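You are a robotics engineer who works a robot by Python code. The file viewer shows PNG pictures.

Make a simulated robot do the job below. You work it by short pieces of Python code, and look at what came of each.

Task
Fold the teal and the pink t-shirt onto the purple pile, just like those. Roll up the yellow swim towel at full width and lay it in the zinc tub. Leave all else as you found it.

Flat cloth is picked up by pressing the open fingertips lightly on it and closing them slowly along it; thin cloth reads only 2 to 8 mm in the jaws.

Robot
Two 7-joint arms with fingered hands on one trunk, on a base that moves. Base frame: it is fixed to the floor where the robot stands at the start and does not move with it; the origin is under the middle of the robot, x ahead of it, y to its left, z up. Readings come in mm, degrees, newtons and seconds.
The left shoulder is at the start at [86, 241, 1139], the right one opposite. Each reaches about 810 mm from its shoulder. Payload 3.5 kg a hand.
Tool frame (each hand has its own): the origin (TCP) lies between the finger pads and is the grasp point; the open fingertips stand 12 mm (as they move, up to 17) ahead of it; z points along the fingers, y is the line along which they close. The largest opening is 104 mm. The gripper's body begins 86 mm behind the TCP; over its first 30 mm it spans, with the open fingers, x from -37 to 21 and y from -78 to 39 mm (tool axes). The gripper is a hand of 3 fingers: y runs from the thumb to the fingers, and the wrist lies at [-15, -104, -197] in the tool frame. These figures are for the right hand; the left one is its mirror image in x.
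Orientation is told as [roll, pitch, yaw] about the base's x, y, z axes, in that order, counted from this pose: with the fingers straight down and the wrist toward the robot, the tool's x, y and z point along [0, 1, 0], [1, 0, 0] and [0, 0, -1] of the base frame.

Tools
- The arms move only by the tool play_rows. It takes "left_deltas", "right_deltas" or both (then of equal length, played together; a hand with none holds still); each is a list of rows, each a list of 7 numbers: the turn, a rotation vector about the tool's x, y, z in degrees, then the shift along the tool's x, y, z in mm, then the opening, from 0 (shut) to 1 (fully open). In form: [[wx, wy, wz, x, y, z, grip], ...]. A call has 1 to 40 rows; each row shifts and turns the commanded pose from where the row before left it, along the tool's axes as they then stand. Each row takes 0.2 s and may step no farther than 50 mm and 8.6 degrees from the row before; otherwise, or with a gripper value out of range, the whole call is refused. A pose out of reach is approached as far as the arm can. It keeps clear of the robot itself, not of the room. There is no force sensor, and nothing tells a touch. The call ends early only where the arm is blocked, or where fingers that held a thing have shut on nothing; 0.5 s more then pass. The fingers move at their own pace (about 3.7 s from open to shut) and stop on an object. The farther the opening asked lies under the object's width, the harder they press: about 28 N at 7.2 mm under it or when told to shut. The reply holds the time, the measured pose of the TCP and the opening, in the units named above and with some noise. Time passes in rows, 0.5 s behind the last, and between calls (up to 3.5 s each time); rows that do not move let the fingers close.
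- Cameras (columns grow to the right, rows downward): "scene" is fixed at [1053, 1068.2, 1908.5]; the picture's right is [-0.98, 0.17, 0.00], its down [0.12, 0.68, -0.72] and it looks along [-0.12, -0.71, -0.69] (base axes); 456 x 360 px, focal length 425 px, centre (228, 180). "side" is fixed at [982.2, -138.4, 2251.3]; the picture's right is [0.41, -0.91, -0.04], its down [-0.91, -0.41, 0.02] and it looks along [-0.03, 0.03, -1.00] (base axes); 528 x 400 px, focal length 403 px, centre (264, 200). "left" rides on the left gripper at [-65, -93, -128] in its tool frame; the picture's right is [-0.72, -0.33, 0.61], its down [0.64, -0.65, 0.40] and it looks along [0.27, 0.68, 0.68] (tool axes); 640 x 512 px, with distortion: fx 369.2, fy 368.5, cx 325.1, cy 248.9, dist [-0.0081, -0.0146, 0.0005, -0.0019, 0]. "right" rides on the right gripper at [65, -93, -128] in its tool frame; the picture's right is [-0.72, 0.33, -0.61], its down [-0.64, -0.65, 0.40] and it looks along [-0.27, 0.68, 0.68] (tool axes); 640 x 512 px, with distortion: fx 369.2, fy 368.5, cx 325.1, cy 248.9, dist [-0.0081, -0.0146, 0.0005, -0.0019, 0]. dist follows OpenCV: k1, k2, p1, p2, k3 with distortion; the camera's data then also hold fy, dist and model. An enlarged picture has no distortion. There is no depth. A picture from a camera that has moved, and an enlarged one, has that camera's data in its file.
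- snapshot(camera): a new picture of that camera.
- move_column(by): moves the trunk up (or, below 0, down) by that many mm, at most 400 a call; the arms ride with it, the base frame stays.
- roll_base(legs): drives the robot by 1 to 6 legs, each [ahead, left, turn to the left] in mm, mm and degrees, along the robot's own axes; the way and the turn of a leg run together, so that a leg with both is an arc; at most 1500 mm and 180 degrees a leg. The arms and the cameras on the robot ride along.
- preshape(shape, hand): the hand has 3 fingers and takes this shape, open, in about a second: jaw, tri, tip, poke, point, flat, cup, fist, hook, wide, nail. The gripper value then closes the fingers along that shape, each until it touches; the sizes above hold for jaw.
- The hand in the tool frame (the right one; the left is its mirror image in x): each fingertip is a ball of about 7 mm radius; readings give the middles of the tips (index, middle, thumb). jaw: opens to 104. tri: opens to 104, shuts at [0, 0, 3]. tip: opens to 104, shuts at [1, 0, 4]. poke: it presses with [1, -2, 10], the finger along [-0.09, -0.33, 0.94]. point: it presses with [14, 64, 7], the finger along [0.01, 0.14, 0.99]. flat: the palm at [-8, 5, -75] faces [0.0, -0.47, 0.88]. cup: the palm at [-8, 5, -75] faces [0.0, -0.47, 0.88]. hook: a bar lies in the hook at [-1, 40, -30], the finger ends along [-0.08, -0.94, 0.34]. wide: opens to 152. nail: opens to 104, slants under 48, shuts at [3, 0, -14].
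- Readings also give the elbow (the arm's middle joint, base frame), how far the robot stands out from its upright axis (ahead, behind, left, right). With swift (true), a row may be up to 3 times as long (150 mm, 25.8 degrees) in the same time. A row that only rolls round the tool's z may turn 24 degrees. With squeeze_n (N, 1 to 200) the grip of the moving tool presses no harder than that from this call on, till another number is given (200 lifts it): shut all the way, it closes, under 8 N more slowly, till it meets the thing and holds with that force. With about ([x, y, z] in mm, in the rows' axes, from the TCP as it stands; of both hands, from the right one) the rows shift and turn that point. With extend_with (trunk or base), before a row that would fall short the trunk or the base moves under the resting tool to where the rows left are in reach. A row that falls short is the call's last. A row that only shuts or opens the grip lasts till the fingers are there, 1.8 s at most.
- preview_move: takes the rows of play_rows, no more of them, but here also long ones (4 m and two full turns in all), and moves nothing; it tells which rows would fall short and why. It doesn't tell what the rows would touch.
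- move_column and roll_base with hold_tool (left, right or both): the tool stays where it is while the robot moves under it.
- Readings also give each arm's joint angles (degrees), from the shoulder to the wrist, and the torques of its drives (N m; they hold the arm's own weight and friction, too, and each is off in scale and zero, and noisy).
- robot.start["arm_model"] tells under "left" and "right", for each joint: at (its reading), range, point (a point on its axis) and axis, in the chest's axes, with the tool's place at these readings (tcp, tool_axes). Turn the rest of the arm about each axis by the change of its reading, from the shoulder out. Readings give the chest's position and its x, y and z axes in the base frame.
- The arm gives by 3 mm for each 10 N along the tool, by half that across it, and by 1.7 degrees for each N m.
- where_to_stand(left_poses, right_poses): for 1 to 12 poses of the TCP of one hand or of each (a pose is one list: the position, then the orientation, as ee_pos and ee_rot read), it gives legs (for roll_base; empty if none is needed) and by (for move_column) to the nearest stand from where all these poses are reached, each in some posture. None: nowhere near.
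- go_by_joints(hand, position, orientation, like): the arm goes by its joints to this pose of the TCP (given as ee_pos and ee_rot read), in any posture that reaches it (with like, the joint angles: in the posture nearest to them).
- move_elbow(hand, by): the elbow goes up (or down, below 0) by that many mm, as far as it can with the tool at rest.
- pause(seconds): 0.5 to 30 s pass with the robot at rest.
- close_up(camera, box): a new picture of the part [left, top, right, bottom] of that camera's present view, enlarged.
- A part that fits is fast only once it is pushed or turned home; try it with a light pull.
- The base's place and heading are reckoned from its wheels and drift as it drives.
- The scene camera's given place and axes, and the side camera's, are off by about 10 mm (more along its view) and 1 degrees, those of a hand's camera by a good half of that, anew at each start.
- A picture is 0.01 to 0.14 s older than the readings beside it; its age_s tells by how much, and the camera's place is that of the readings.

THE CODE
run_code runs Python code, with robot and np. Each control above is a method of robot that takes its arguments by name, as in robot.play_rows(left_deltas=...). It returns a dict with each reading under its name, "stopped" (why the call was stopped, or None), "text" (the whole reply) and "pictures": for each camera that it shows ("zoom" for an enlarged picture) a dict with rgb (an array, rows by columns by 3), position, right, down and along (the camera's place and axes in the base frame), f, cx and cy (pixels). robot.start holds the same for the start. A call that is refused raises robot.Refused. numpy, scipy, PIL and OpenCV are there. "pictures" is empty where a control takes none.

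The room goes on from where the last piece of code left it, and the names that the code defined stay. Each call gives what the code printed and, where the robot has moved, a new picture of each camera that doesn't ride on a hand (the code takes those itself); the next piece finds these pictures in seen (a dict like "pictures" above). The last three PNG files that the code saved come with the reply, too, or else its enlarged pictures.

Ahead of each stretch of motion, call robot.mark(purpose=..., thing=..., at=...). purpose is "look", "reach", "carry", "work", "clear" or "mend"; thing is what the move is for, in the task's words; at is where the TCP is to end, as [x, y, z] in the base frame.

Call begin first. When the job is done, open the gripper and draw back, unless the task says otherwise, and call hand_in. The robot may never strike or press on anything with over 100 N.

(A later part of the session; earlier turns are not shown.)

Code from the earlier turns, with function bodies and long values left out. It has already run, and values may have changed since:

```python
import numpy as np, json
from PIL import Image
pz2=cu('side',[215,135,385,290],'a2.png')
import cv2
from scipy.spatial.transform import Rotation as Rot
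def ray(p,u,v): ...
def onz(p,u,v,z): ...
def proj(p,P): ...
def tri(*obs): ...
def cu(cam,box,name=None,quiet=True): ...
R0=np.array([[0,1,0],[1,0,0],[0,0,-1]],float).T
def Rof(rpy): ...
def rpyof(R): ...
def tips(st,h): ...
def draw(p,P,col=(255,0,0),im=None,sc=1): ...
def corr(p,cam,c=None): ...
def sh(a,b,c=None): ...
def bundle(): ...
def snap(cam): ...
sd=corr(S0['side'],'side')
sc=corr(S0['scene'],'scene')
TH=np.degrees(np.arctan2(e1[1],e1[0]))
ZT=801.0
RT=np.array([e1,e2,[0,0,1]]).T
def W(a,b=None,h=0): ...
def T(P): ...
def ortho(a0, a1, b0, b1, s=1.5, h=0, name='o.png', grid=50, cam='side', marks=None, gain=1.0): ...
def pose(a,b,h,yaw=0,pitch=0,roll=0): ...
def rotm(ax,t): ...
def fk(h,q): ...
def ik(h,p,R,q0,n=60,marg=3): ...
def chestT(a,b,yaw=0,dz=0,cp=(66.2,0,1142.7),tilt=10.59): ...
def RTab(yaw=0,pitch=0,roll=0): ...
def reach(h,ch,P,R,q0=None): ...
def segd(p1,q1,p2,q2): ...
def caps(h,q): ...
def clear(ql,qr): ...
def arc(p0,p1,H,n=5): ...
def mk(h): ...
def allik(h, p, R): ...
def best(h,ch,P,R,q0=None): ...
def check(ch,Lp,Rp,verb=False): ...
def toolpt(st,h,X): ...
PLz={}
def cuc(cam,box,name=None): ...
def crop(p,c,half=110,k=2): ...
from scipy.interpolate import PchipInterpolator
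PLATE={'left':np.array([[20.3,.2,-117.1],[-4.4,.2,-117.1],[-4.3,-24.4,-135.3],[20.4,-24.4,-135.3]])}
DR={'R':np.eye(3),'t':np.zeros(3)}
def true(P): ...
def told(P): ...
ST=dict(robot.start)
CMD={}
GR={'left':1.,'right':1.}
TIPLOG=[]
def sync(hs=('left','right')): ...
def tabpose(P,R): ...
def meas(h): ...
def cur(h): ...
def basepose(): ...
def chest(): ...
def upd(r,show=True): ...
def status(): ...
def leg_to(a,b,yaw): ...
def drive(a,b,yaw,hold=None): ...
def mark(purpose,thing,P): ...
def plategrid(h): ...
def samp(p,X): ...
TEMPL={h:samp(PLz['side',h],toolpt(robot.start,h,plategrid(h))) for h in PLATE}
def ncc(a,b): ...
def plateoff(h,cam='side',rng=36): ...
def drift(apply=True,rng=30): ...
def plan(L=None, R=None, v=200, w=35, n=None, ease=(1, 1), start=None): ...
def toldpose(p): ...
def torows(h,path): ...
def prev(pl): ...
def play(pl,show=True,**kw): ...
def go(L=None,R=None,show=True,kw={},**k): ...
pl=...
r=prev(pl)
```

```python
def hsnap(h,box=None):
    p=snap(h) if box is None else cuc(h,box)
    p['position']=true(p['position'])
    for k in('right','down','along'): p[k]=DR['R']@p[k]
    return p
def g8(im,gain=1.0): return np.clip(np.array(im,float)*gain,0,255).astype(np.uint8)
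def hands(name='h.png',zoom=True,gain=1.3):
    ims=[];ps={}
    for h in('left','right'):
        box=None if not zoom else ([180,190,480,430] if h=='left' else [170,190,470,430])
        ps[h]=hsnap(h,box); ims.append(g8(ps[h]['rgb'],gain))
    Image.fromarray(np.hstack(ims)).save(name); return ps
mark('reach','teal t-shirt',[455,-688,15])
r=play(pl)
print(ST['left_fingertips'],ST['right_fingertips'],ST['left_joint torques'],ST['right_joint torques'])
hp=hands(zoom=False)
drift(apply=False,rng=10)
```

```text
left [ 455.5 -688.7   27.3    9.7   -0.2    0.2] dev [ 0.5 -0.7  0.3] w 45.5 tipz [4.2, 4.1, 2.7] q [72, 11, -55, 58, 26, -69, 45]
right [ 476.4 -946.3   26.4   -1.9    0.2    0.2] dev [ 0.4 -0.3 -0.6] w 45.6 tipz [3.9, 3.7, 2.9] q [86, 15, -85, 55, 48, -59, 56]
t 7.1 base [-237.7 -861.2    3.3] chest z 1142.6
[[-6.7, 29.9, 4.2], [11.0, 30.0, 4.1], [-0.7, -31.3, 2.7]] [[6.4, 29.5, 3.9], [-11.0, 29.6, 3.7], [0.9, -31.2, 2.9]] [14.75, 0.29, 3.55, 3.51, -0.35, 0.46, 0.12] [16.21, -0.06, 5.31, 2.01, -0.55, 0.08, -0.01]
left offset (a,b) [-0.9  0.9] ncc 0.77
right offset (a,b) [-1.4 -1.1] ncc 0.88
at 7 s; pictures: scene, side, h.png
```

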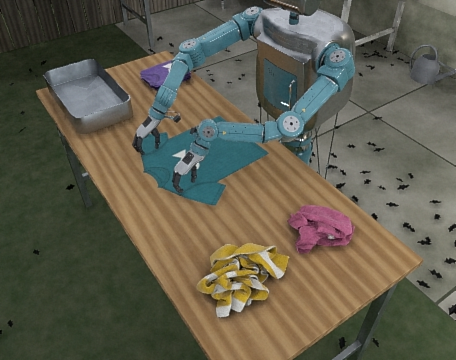

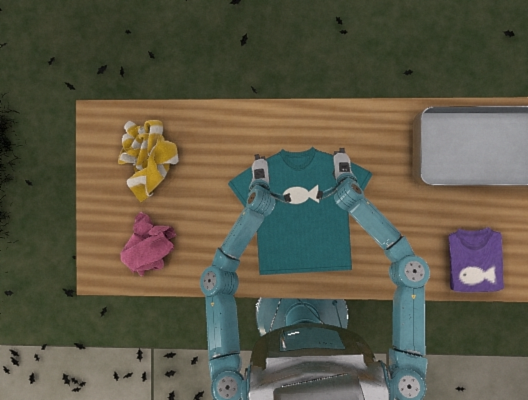

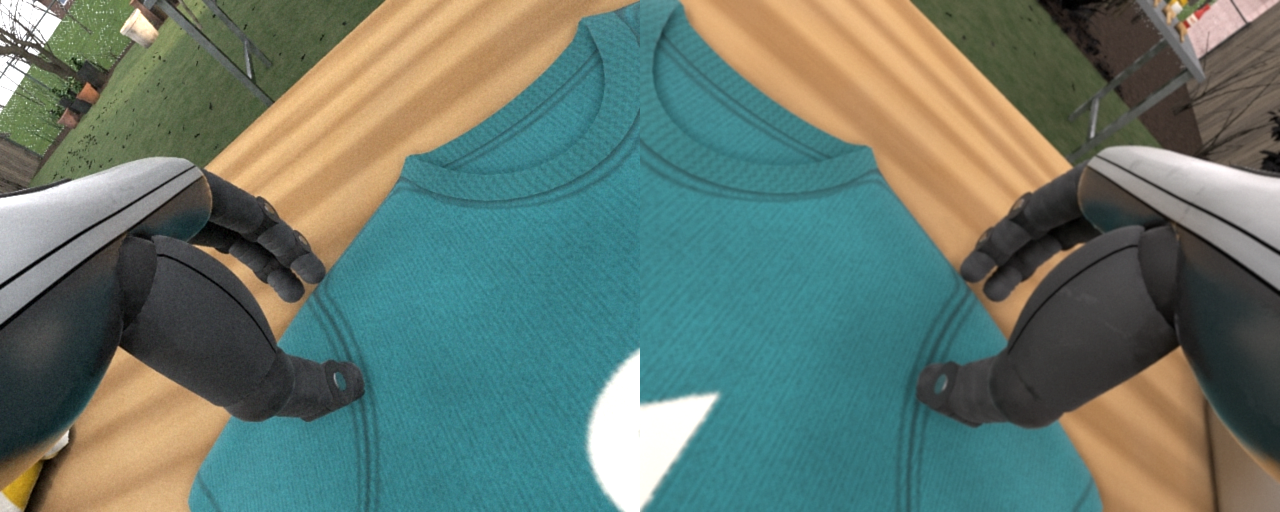

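```python
sp=corr(pz2,'side')
for nm,ob in {'collarL':[(hp['left'],408,155),(sp,219,36)],'collarR':[(hp['right'],230,147),(sp,297,31)],'collarR2':[(hp['right'],230,147),(hp['left'],583,18)],'tail':[(hp['right'],79,394),(sp,310,128)],'slL':[(hp['left'],189,490),(sp,78,125)]}.items():
    X,r_=tri(*ob); print(nm,T(X),r_)
ims=[]
for h in('left','right'):
    P=true(tips(ST,h)); P2=P.copy();P2[:,2]=ZT+4
    im=draw(hp[h],P); ims.append(draw(hp[h],P2,col=(255,255,0),im=im))
Image.fromarray(np.hstack(ims)).save('h.png')
```

```text
collarL [ 537.1 -757.3    5.3] [0.7, 0.7]
collarR [ 544.  -864.9    5.8] [0.8, 0.8]
collarR2 [ 550.5 -863.4   -0.8] [0.2, 0.2]
tail [ 409.9 -884.     8.7] [0.6, 0.6]
slL [ 415.  -562.4    4.7] [2.4, 2.4]
at 7 s; pictures: h.png
```

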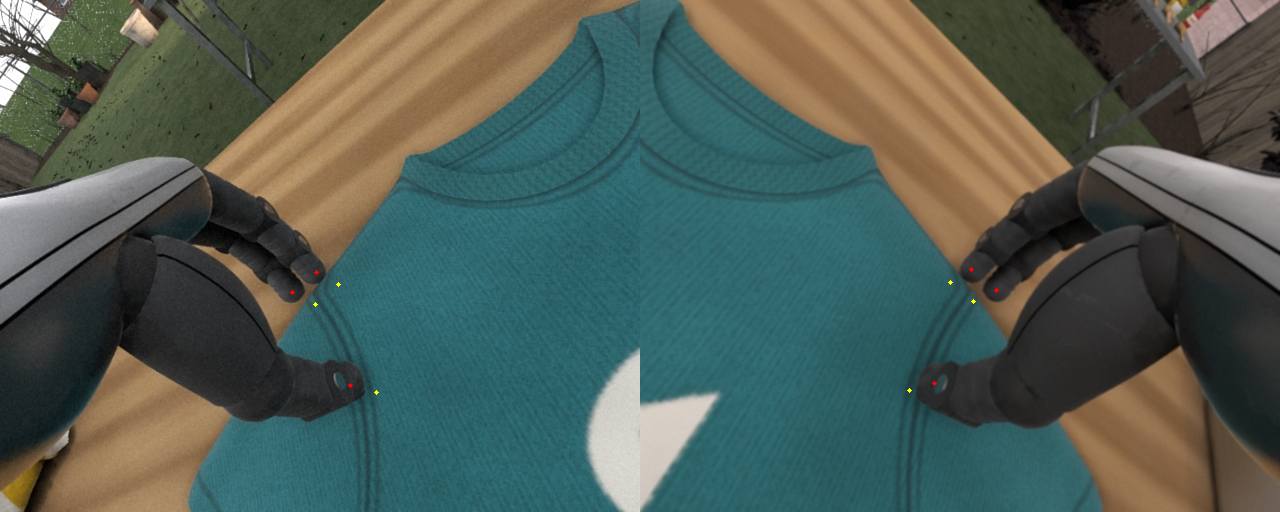

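```python
r=go([[454,-688,11.5]],[[475,-946,11.5]],v=40)
print(ST['left_fingertips'],ST['right_fingertips'],ST['left_joint torques'],ST['right_joint torques'])
hp=hands()
```

```text
left [ 454.5 -688.7   12.5    9.8   -0.1    0.1] dev [ 0.5 -0.7  1. ] w 45.8 tipz [4.2, 4.1, 2.7] q [72, 11, -57, 56, 26, -67, 46]
right [ 475.3 -946.4   12.4   -1.9    0.1    0.2] dev [ 0.3 -0.4  0.9] w 45.6 tipz [3.9, 3.7, 2.9] q [85, 14, -87, 53, 48, -56, 57]
t 8.4 base [-237.7 -861.2    3.3] chest z 1142.9
[[-6.7, 29.9, 4.2], [11.0, 30.0, 4.1], [-0.7, -31.3, 2.7]] [[6.4, 29.5, 3.9], [-11.0, 29.6, 3.7], [0.9, -31.2, 2.9]] [14.33, -0.12, 3.23, 2.28, -0.29, 0.31, -0.01] [14.09, -0.21, 4.89, 1.85, -0.2, 0.01, -0.07]
at 9 s; pictures: scene, side, h.png
```

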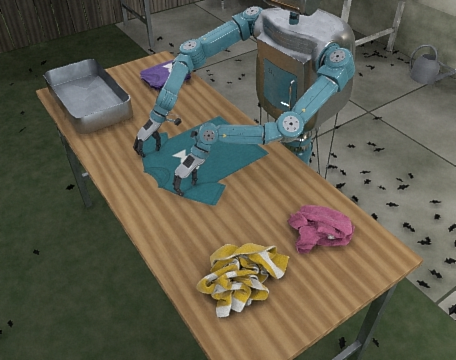

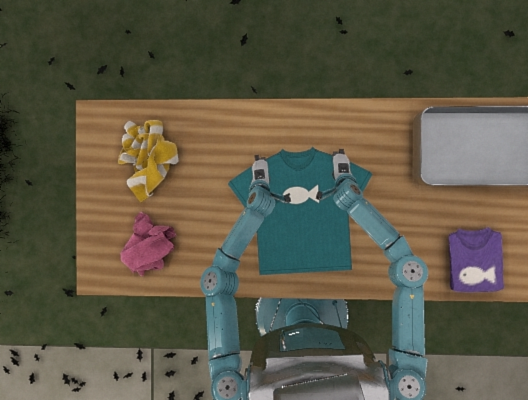

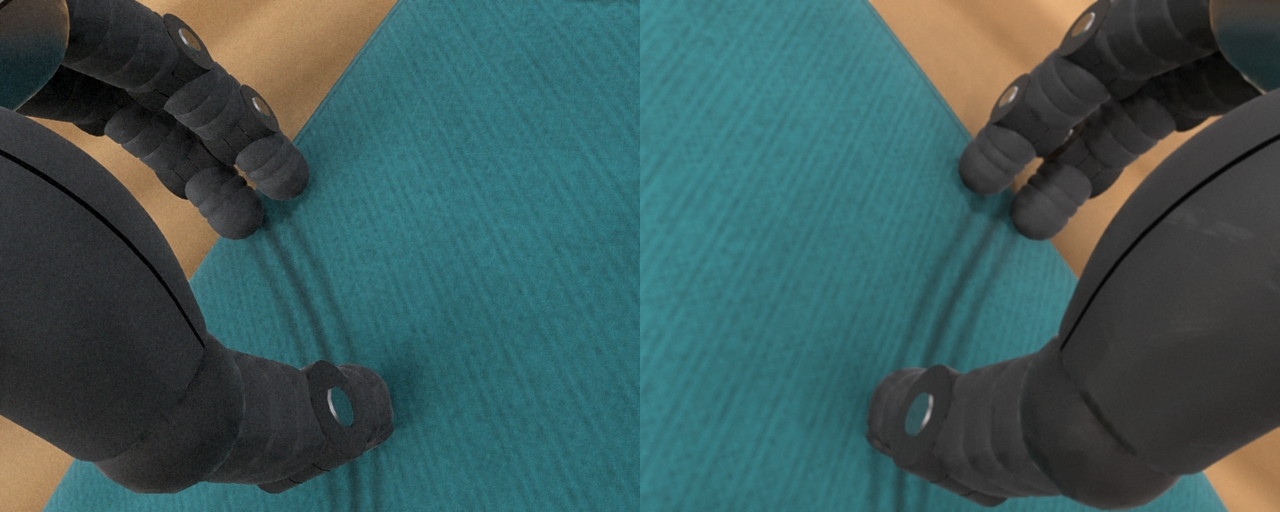

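```python
def pinch(hs=('left','right'),dz=-1.5,step=3.6,show=True,extra=1,**kw):
    N=int(max(GR[h] for h in hs)*104/step); pl={}
    for h in hs:
        c=cur(h); rows=[]
        if dz: c[2]+=dz; rows.append(np.r_[c,GR[h]])
        for k in range(1,N+1): rows.append(np.r_[c,GR[h]*(1-k/N)])
        rows+= [np.r_[c,0]]*extra
        pl[h]=np.array(rows)
    return play(pl,show,**kw)
r=pinch()
print(ST['left_fingertips'],ST['right_fingertips'],ST['left_joint torques'],ST['right_joint torques'])
hp=hands()
```

```text
left [ 454.1 -688.6   11.9    9.8   -0.2    0.1] dev [ 0.1 -0.6  1.9] w 4.9 tipz [3.4, 2.4, -0.1] q [72, 11, -57, 56, 26, -67, 46]
right [ 475.3 -946.8   12.2   -2.     0.     0.2] dev [ 0.3 -0.8  2.2] w 5.0 tipz [3.7, 2.0, 0.9] q [85, 14, -87, 53, 48, -56, 57]
t 13.6 base [-237.7 -861.2    3.3] chest z 1142.8
[[-8.4, 9.8, 3.4], [11.5, 5.1, 2.4], [-2.1, -2.0, -0.1]] [[7.1, 9.1, 3.7], [-11.4, 7.2, 2.0], [1.5, -4.2, 0.9]] [13.21, 0.27, 2.91, 2.41, -0.26, 0.07, 0.02] [13.46, -0.3, 4.06, 1.55, -0.11, -0.1, -0.11]
at 14 s; pictures: scene, side, h.png
```

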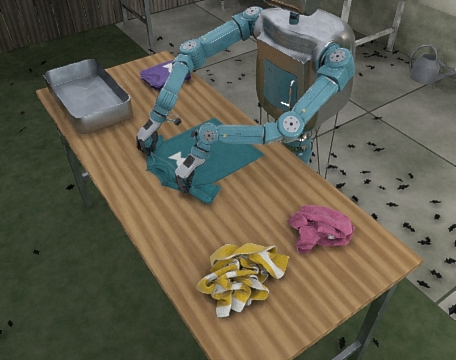

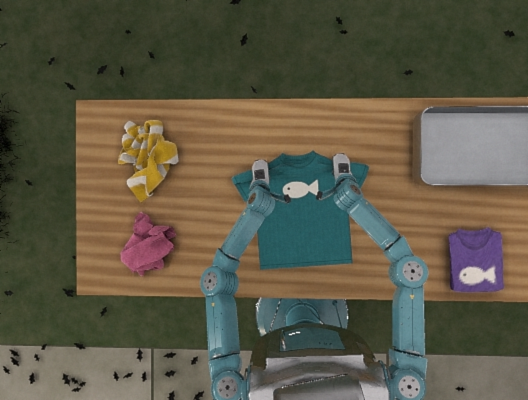

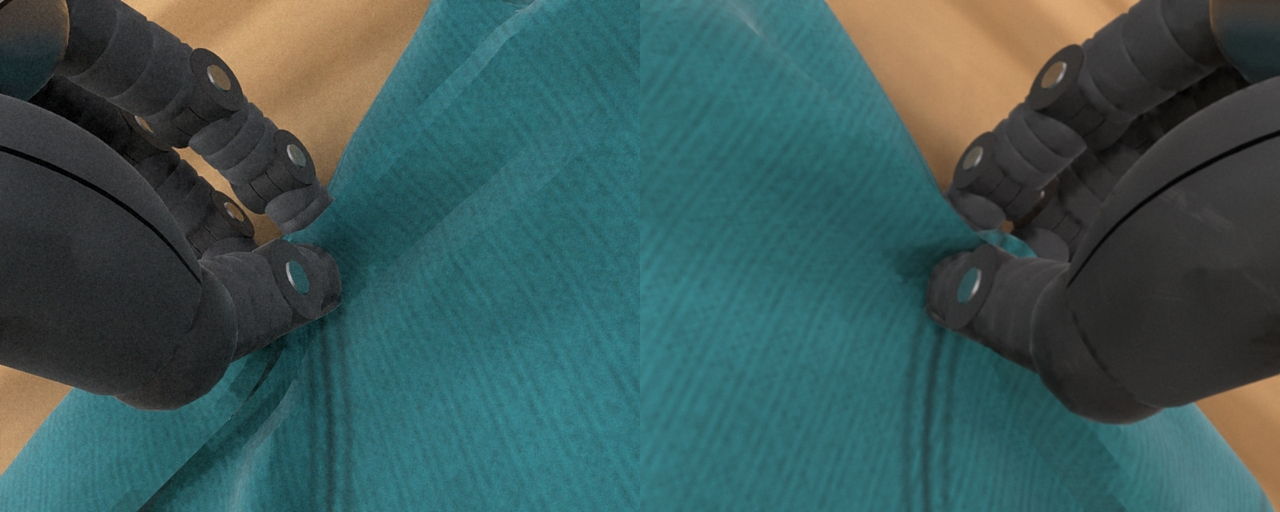

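```python
mark('work','teal t-shirt',[490,-688,410])
pl=plan([[460,-688,80,8,-3],[480,-688,250,4,-18],[492,-688,410,0,-32]],[[478,-946,80,-2,-3],[486,-947,250,-1,-18],[492,-948,410,0,-32]],v=180)
prev(pl); r=play(pl)
p=cuc('scene',[100,20,300,200]); Image.fromarray(g8(p['rgb'],1.3)).resize((912,720),Image.BICUBIC).save('a1.png')
hp=hands(zoom=False)
```

```text
rows 14 every row is in reach
left fingertips at the last pose, as now bent (base frame): [[1062.0, -25.0, 1213.0], [1049.0, -9.0, 1212.0], [1049.0, -24.0, 1210.0]]
right fingertips at the last pose, as now bent (base frame): [[1164.0, -247.0, 1212.0], [1170.0, -264.0, 1213.0], [1156.0, -258.0, 1209.0]]
left [ 492.1 -688.7  410.4   -0.2  -32.1    0.3] dev [ 0.1 -0.7  0.4] w 2.7 tipz [3.6, 1.9, 0.6] q [99, 15, -47, 71, 28, -73, 34]
right [ 492.5 -949.   410.3   -0.1  -32.3    0.1] dev [ 0.5 -1.   0.3] w 4.1 tipz [2.8, 2.6, -0.1] q [115, 23, -78, 76, 41, -71, 58]
t 17.1 base [-237.7 -861.2    3.3] chest z 1144.4
at 19 s; pictures: scene, side, a1.png, h.png
```

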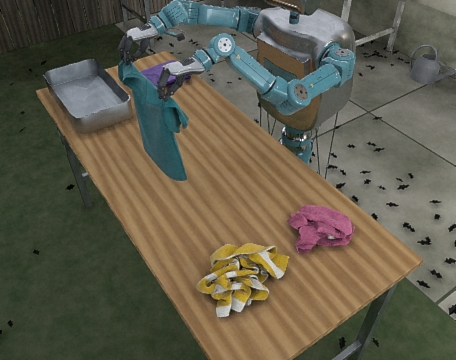

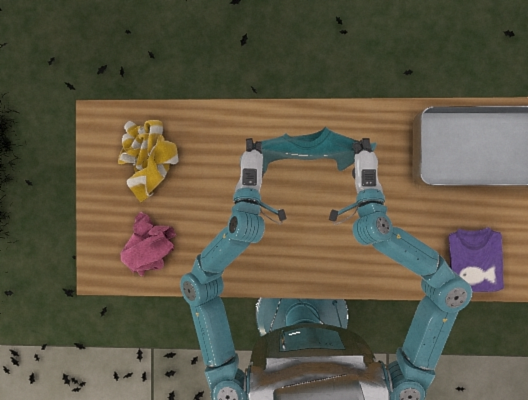

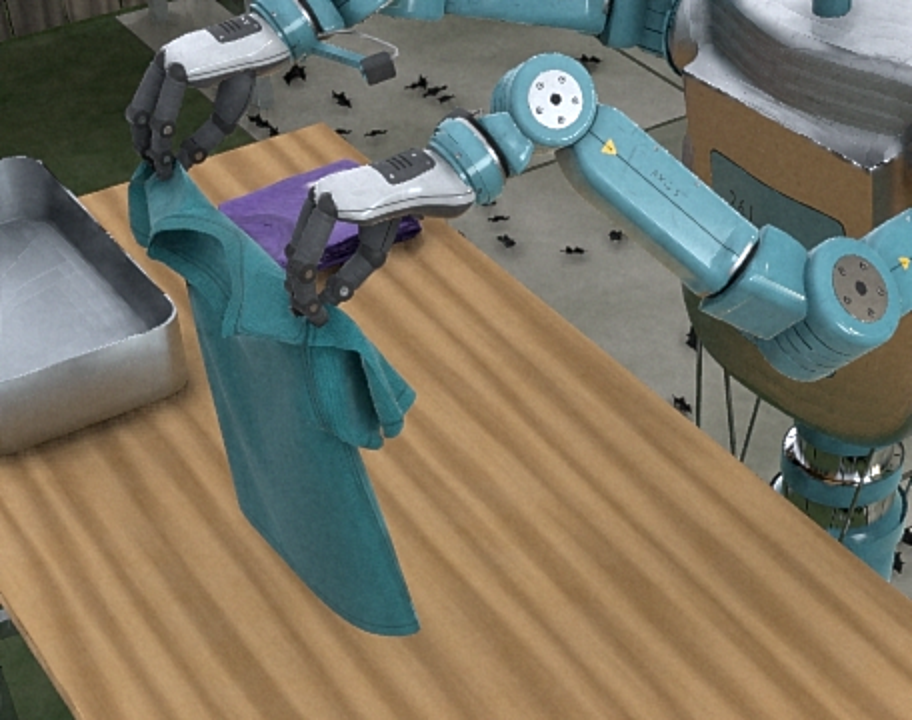

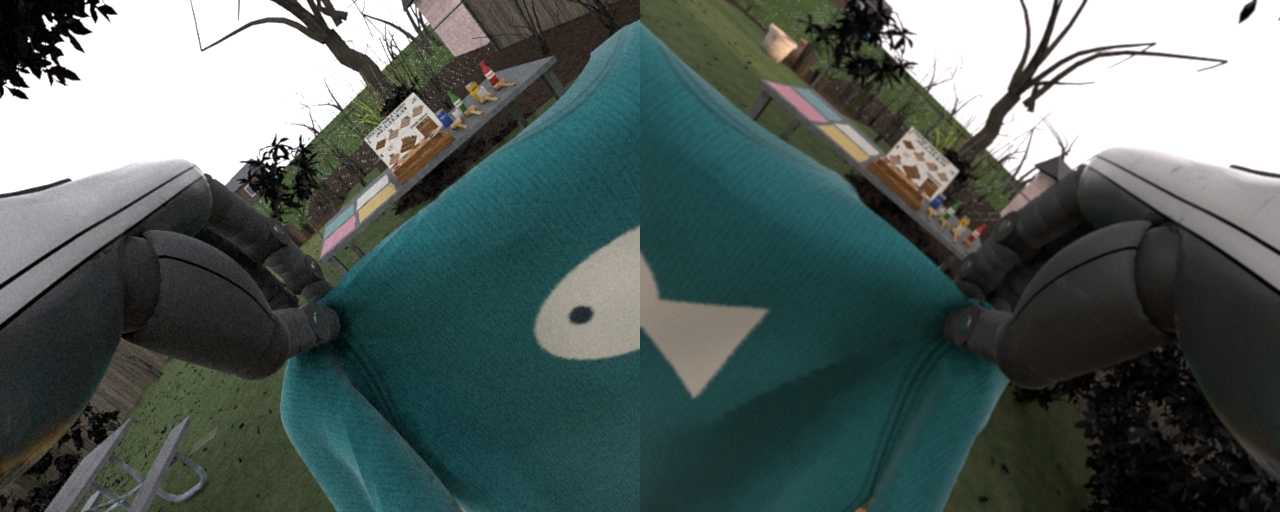

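```python
p1=cuc('side',[225,110,385,210]); p2=cuc('scene',[110,55,210,190])
Image.fromarray(g8(p1['rgb'],1.4)).resize((1056,800),Image.BICUBIC).save('a1.png')
im=g8(p2['rgb'],1.4)
im=draw(p2,W(np.array([[a,b,0] for a in (450,500) for b in range(-1000,-600,50)])),im=im)
Image.fromarray(im).resize((912,720),Image.BICUBIC).save('a2.png')
o,d=ray(p,417/2,630/2)
for hh in (0,20,40): print(T(onz(p,417/2,630/2,ZT+hh)))
```

```text
[ 411.9 -740.4    0. ]
[ 421.4 -721.4   20. ]
[ 430.9 -702.5   40. ]
at 19 s; pictures: a1.png, a2.png
```

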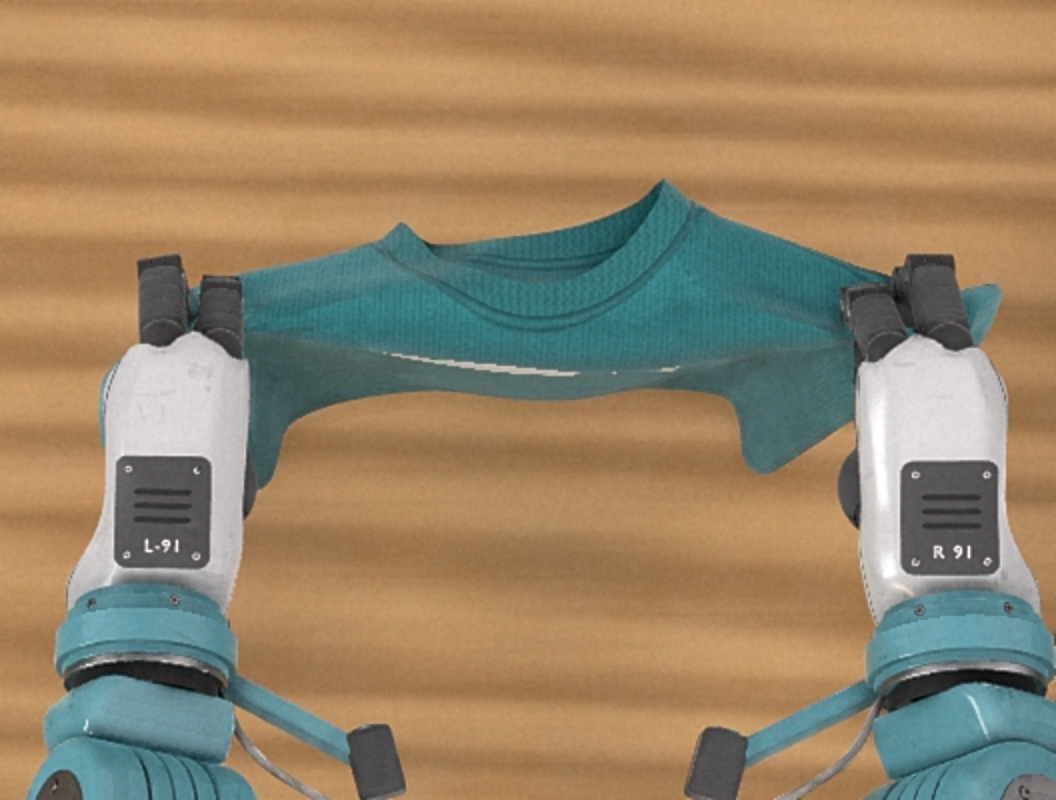

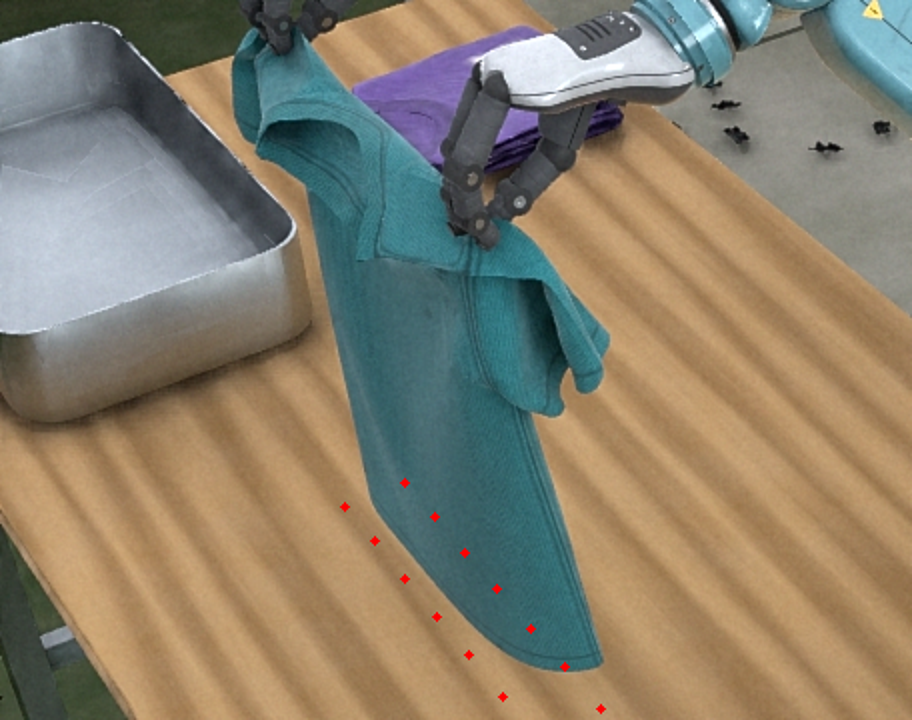

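```python
mark('work','teal t-shirt',[300,-688,215])
r=drive(-312,-835,0,hold='both')
pl=plan([[468,-688,362,-12,-24],[310,-688,218,-28,-8]],[[468,-948,362,12,-24],[310,-948,218,28,-8]],v=170)
prev(pl); r=play(pl)
def look(box1=None,box2=None,gain=1.35):
    out={}
    if box1: out['side']=p1=cuc('side',box1); Image.fromarray(g8(p1['rgb'],gain)).resize((1056,800),Image.BICUBIC).save('a1.png')
    if box2: out['scene']=p2=cuc('scene',box2); Image.fromarray(g8(p2['rgb'],gain)).resize((912,720),Image.BICUBIC).save('a2.png')
    return out
v=look([215,130,395,280],[130,80,280,210])
hp=hands(zoom=False)
```

```text
left [ 492.2 -689.2  410.2   -0.5  -32.1    0.3] dev [0. 0. 0.] w 2.5 tipz [3.6, 2.0, 0.6] q [106, 6, -47, 40, 28, -58, 26]
right [ 491.7 -950.   410.2   -0.5  -31.9    0.1] dev [0. 0. 0.] w 4.1 tipz [2.8, 2.6, -0.1] q [115, 5, -75, 36, 47, -53, 38]
t 21.6 base [-316.  -835.     0.1] chest z 1144.4
rows 11 every row is in reach
left fingertips at the last pose, as now bent (base frame): [[895.0, -106.0, 1017.0], [889.0, -87.0, 1018.0], [882.0, -100.0, 1018.0]]
right fingertips at the last pose, as now bent (base frame): [[993.0, -323.0, 1017.0], [1007.0, -335.0, 1018.0], [991.0, -337.0, 1019.0]]
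left [ 310.  -688.5  217.8  -27.8   -8.2    0.2] dev [-0.  -0.5 -0.2] w 2.4 tipz [3.9, 0.3, 1.6] q [76, 30, -41, 95, 53, -82, 17]
right [ 310.1 -948.   217.6   27.8   -8.     0.1] dev [ 0.1 -0.  -0.4] w 2.1 tipz [4.3, 3.0, 0.8] q [95, 36, -71, 94, 64, -66, 30]
t 25.1 base [-316.1 -835.     0.1] chest z 1144.4
at 27 s; pictures: scene, side, a1.png, a2.png, h.png
```

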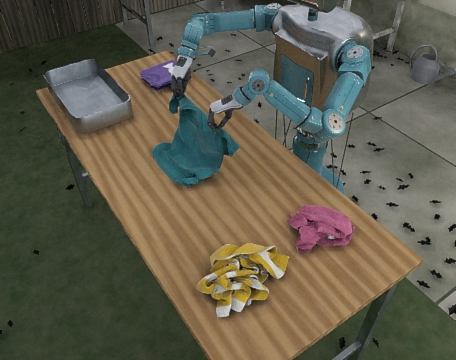

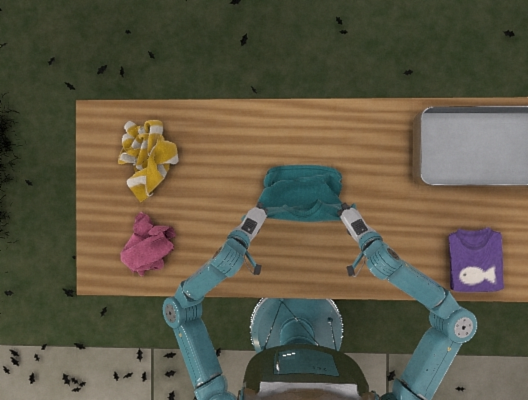

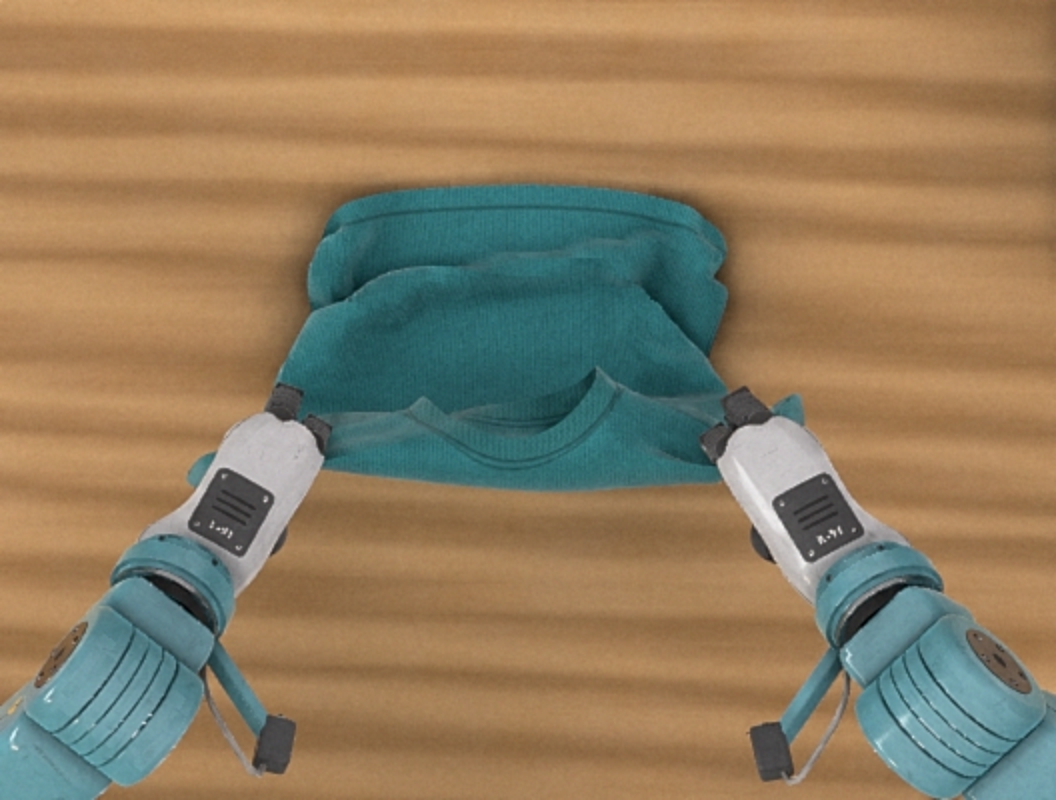

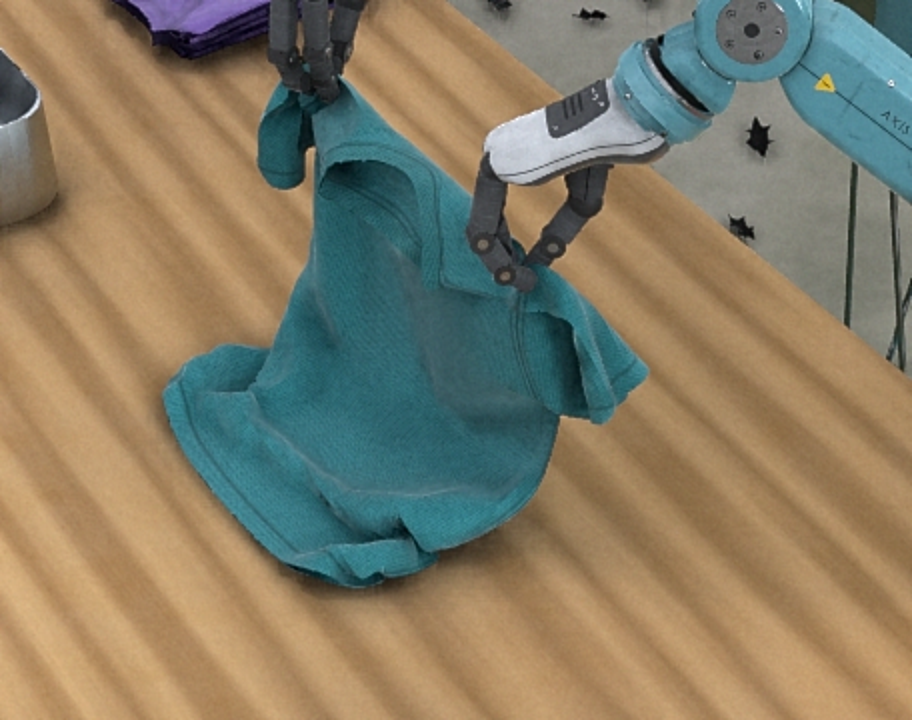

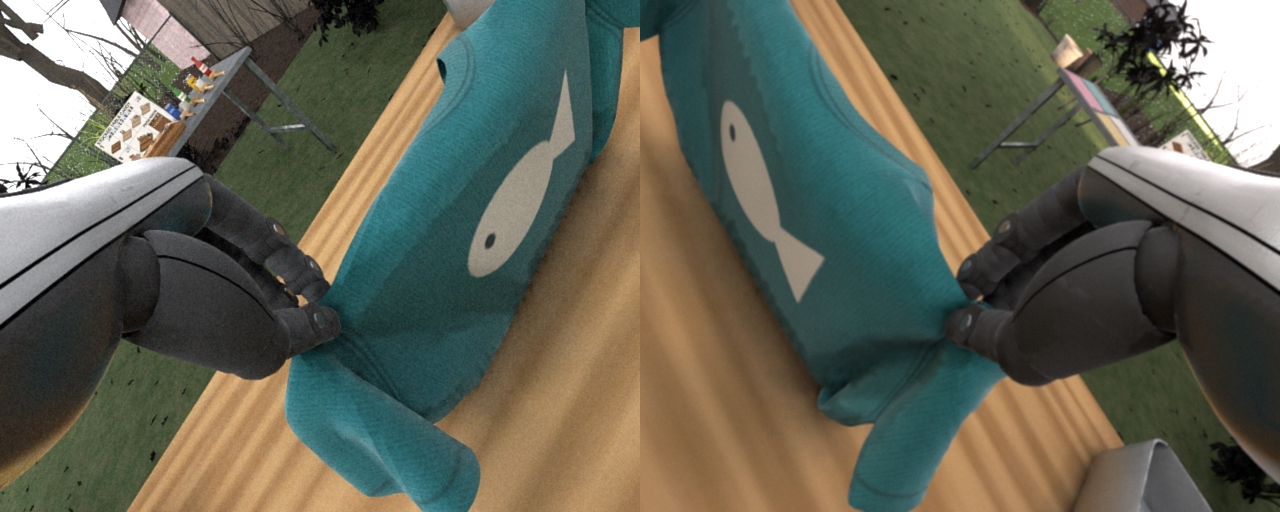

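```python
mark('work','teal t-shirt',[175,-686,185])
pl=plan([[240,-686,212,-30,-4],[175,-686,185,-30,0]],[[240,-950,212,30,-4],[175,-950,185,30,0]],v=170)
prev(pl); r=play(pl)
v=look([215,150,395,300],[150,90,300,220])
hp=hands(zoom=False)
```

```text
rows 7 every row is in reach
left fingertips at the last pose, as now bent (base frame): [[772.0, -161.0, 982.0], [766.0, -143.0, 985.0], [759.0, -157.0, 985.0]]
right fingertips at the last pose, as now bent (base frame): [[871.0, -384.0, 982.0], [885.0, -393.0, 983.0], [871.0, -396.0, 985.0]]
left [ 175.2 -686.7  185.1  -29.9    0.     0.5] dev [ 0.2 -0.7  0.1] w 2.4 tipz [3.9, 0.3, 1.6] q [67, 39, -40, 124, 58, -95, 32]
right [ 174.9 -949.8  184.8   30.     0.     0.3] dev [-0.1  0.2 -0.2] w 2.0 tipz [4.3, 3.0, 0.8] q [93, 46, -72, 123, 66, -77, 46]
t 28.8 base [-316.1 -835.     0.1] chest z 1144.1
at 30 s; pictures: scene, side, a1.png, a2.png, h.png
```

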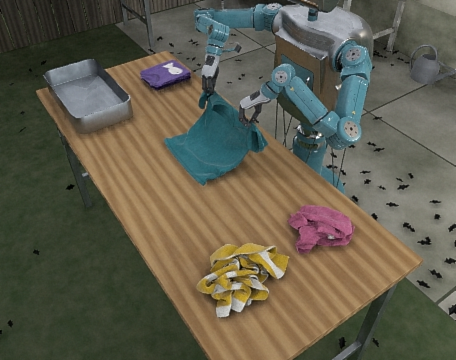

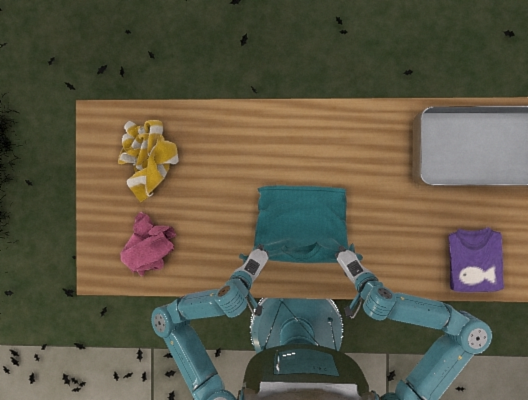

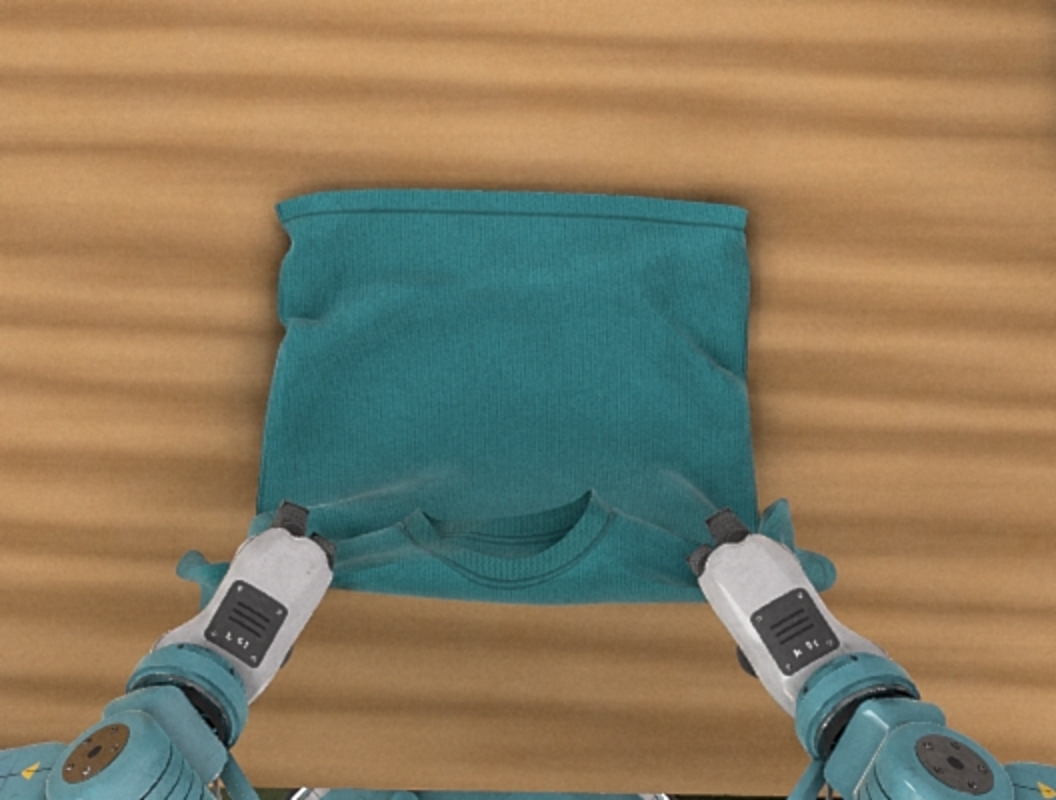

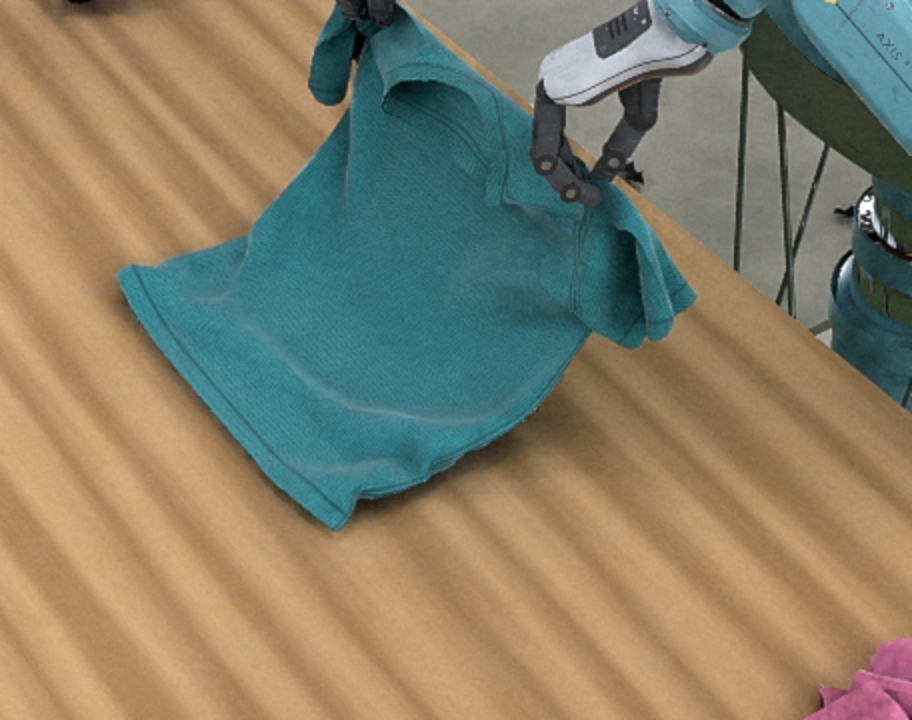

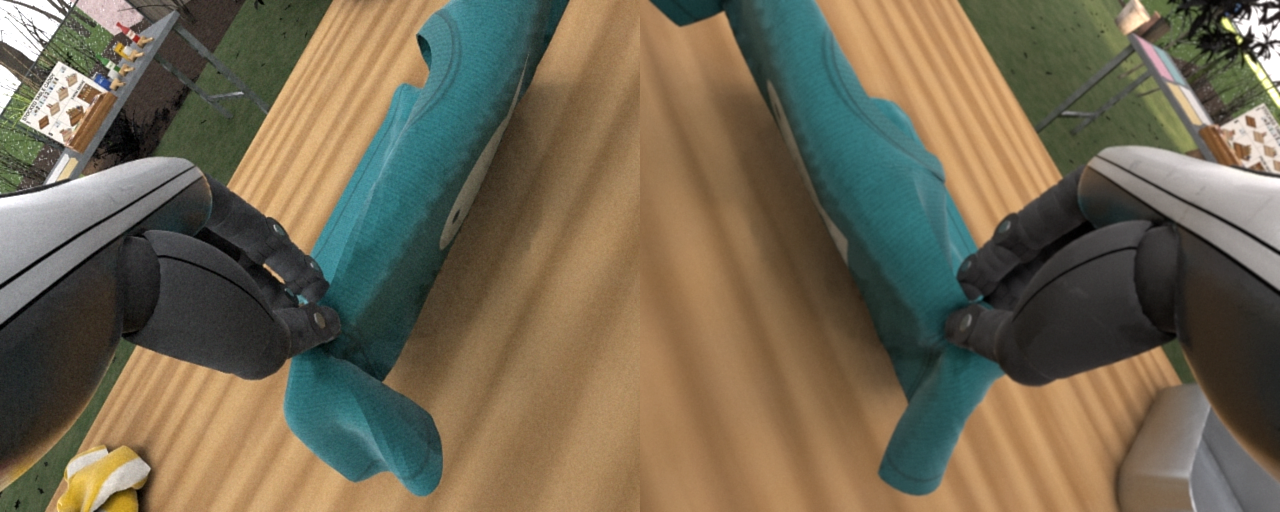

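```python
mark('work','teal t-shirt',[40,-686,20])
r=drive(-372,-835,0,hold='both')
pl=plan([[125,-686,125,-35,-3,18],[75,-686,68,-32,-5,18]],[[125,-950,125,35,-3,-18],[75,-950,68,32,-5,-18]],v=130)
prev(pl); r=play(pl)
v=look([205,170,405,320],[150,80,310,220])
hp=hands(zoom=False)
```

```text
left [ 174.4 -686.   185.1  -30.1   -0.1    0.5] dev [0. 0. 0.] w 2.4 tipz [3.9, 0.3, 1.6] q [71, 35, -42, 110, 57, -91, 23]
right [ 174.6 -948.7  184.7   29.9    0.     0.4] dev [0. 0. 0.] w 2.0 tipz [4.3, 3.0, 0.8] q [94, 41, -74, 109, 67, -73, 38]
t 31.8 base [-369.9 -833.8    0.2] chest z 1145.4
rows 8 every row is in reach
left fingertips at the last pose, as now bent (base frame): [[681.0, -202.0, 865.0], [675.0, -186.0, 872.0], [668.0, -198.0, 868.0]]
right fingertips at the last pose, as now bent (base frame): [[781.0, -427.0, 864.0], [794.0, -436.0, 870.0], [781.0, -439.0, 868.0]]
left [  74.7 -686.7   68.8  -32.    -5.    17.8] dev [-0.3 -0.7  0.8] w 2.4 tipz [3.9, 0.3, 1.6] q [50, 44, -58, 138, 20, -89, 35]
right [  74.5 -949.2   68.3   32.    -4.9  -18.1] dev [-0.5  0.8  0.3] w 2.0 tipz [4.3, 3.0, 1.0] q [80, 41, -91, 136, 24, -86, 59]
t 34.4 base [-370.1 -833.8    0.2] chest z 1145.4
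at 35 s; pictures: scene, side, a1.png, a2.png, h.png
```

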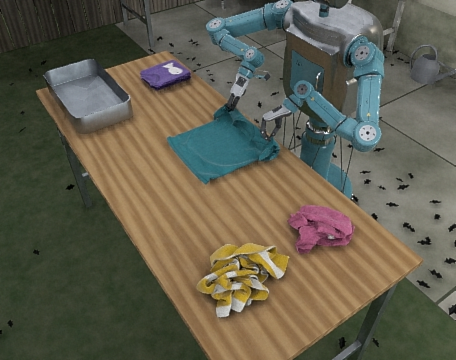

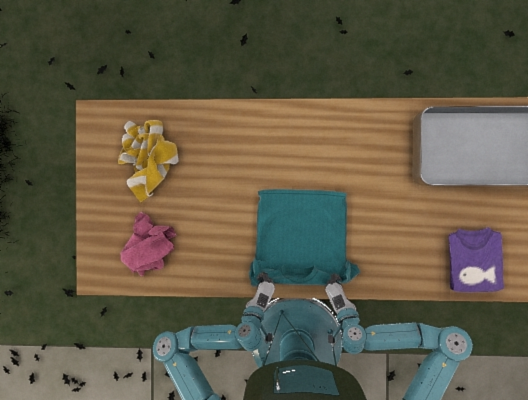

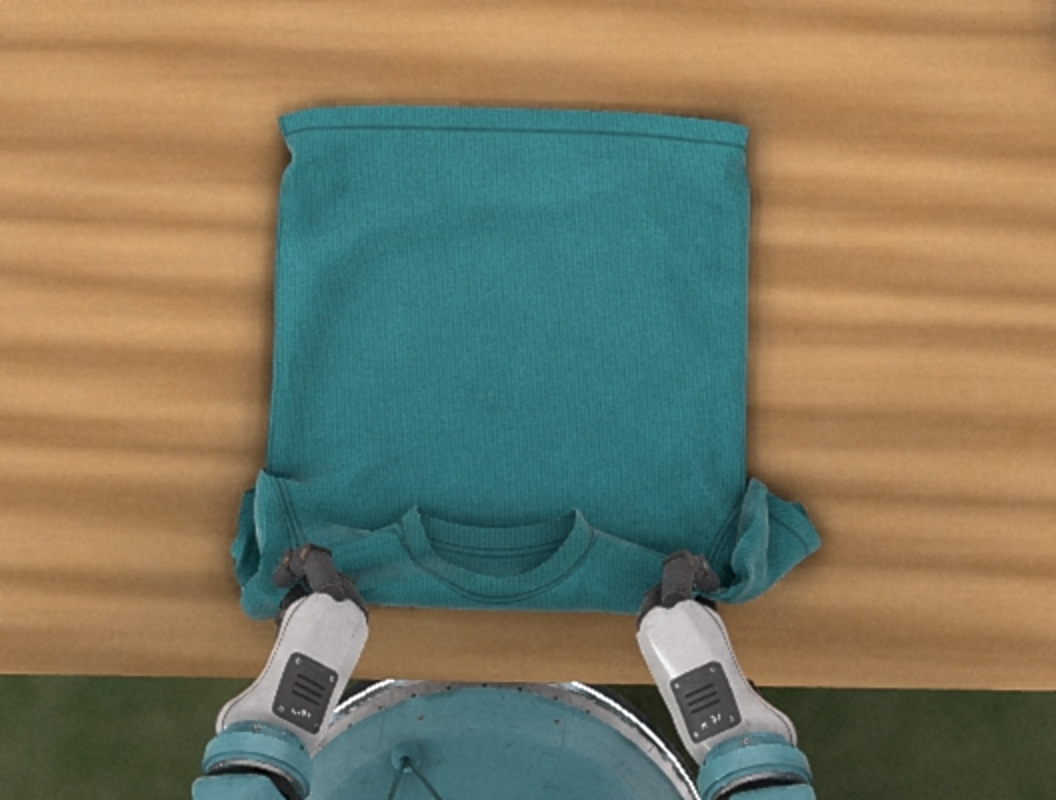

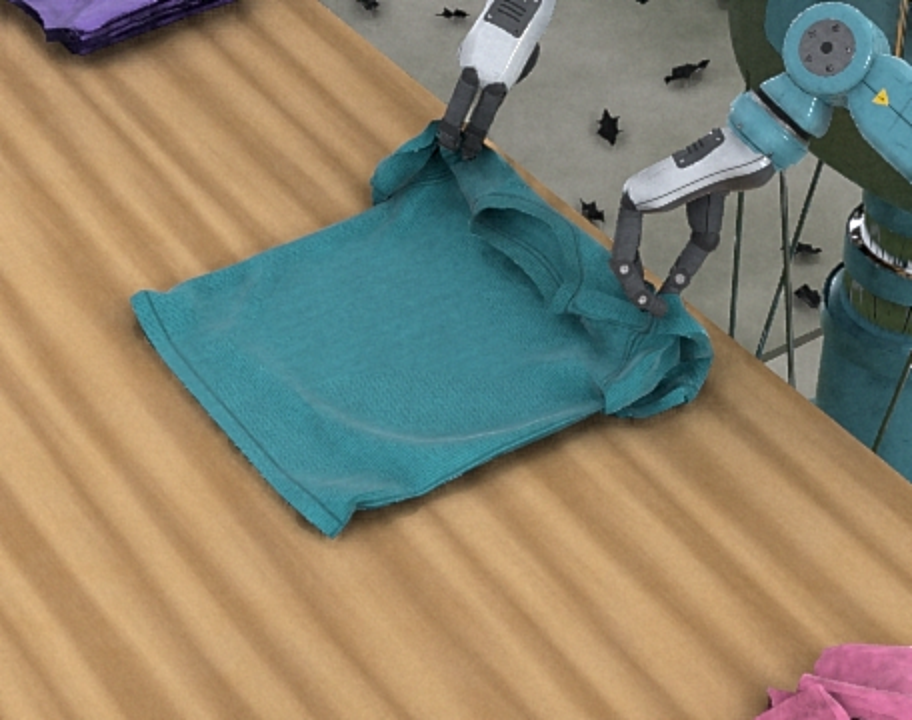

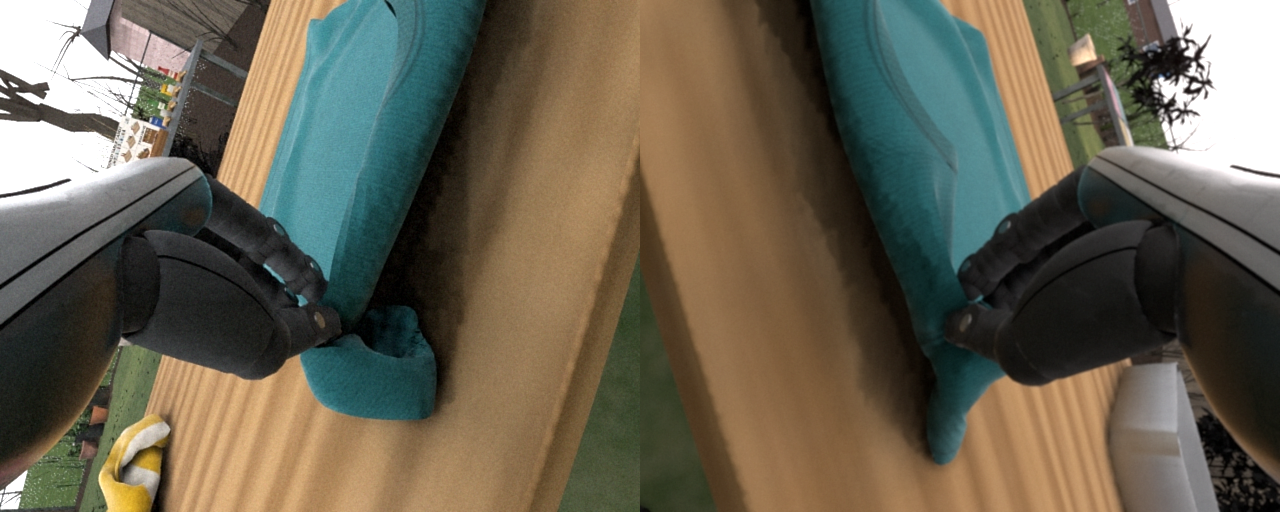

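```python
pl=plan([[38,-688,34,-25,-3,10]],[[38,-948,34,25,-3,-10]],v=100)
prev(pl); r=play(pl,False)
mark('clear','teal t-shirt',[38,-688,75])
pl=plan([[36,-688,36,None,None,None,.3],[34,-688,75,-25,0,0,.44]],[[36,-948,36,None,None,None,.3],[34,-948,75,25,0,0,.44]],v=120)
prev(pl); r=play(pl)
v=look([205,170,405,320],[150,80,310,220])
hp=hands(zoom=False)
```

```text
rows 5 every row is in reach
left fingertips at the last pose, as now bent (base frame): [[649.0, -219.0, 831.0], [641.0, -202.0, 837.0], [636.0, -216.0, 834.0]]
right fingertips at the last pose, as now bent (base frame): [[748.0, -440.0, 831.0], [760.0, -451.0, 834.0], [745.0, -452.0, 834.0]]
rows 11 every row is in reach
left fingertips at the last pose, as now bent (base frame): [[645.0, -221.0, 872.0], [638.0, -204.0, 875.0], [632.0, -218.0, 875.0]]
right fingertips at the last pose, as now bent (base frame): [[744.0, -441.0, 872.0], [756.0, -453.0, 873.0], [741.0, -453.0, 875.0]]
left [  33.1 -688.5   75.9  -24.8    0.1   -0.3] dev [-0.9 -0.5  0.9] w 42.3 tipz [3.9, 3.4, 3.0] q [46, 48, -48, 142, 38, -88, 46]
right [  33.7 -947.5   76.    25.    -0.3   -0.1] dev [-0.3  0.5  1. ] w 43.5 tipz [4.7, 4.5, 2.8] q [78, 49, -84, 140, 38, -79, 67]
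t 41.2 base [-370.1 -833.8    0.2] chest z 1145.2
at 41 s; pictures: scene, side, a1.png, a2.png, h.png
```

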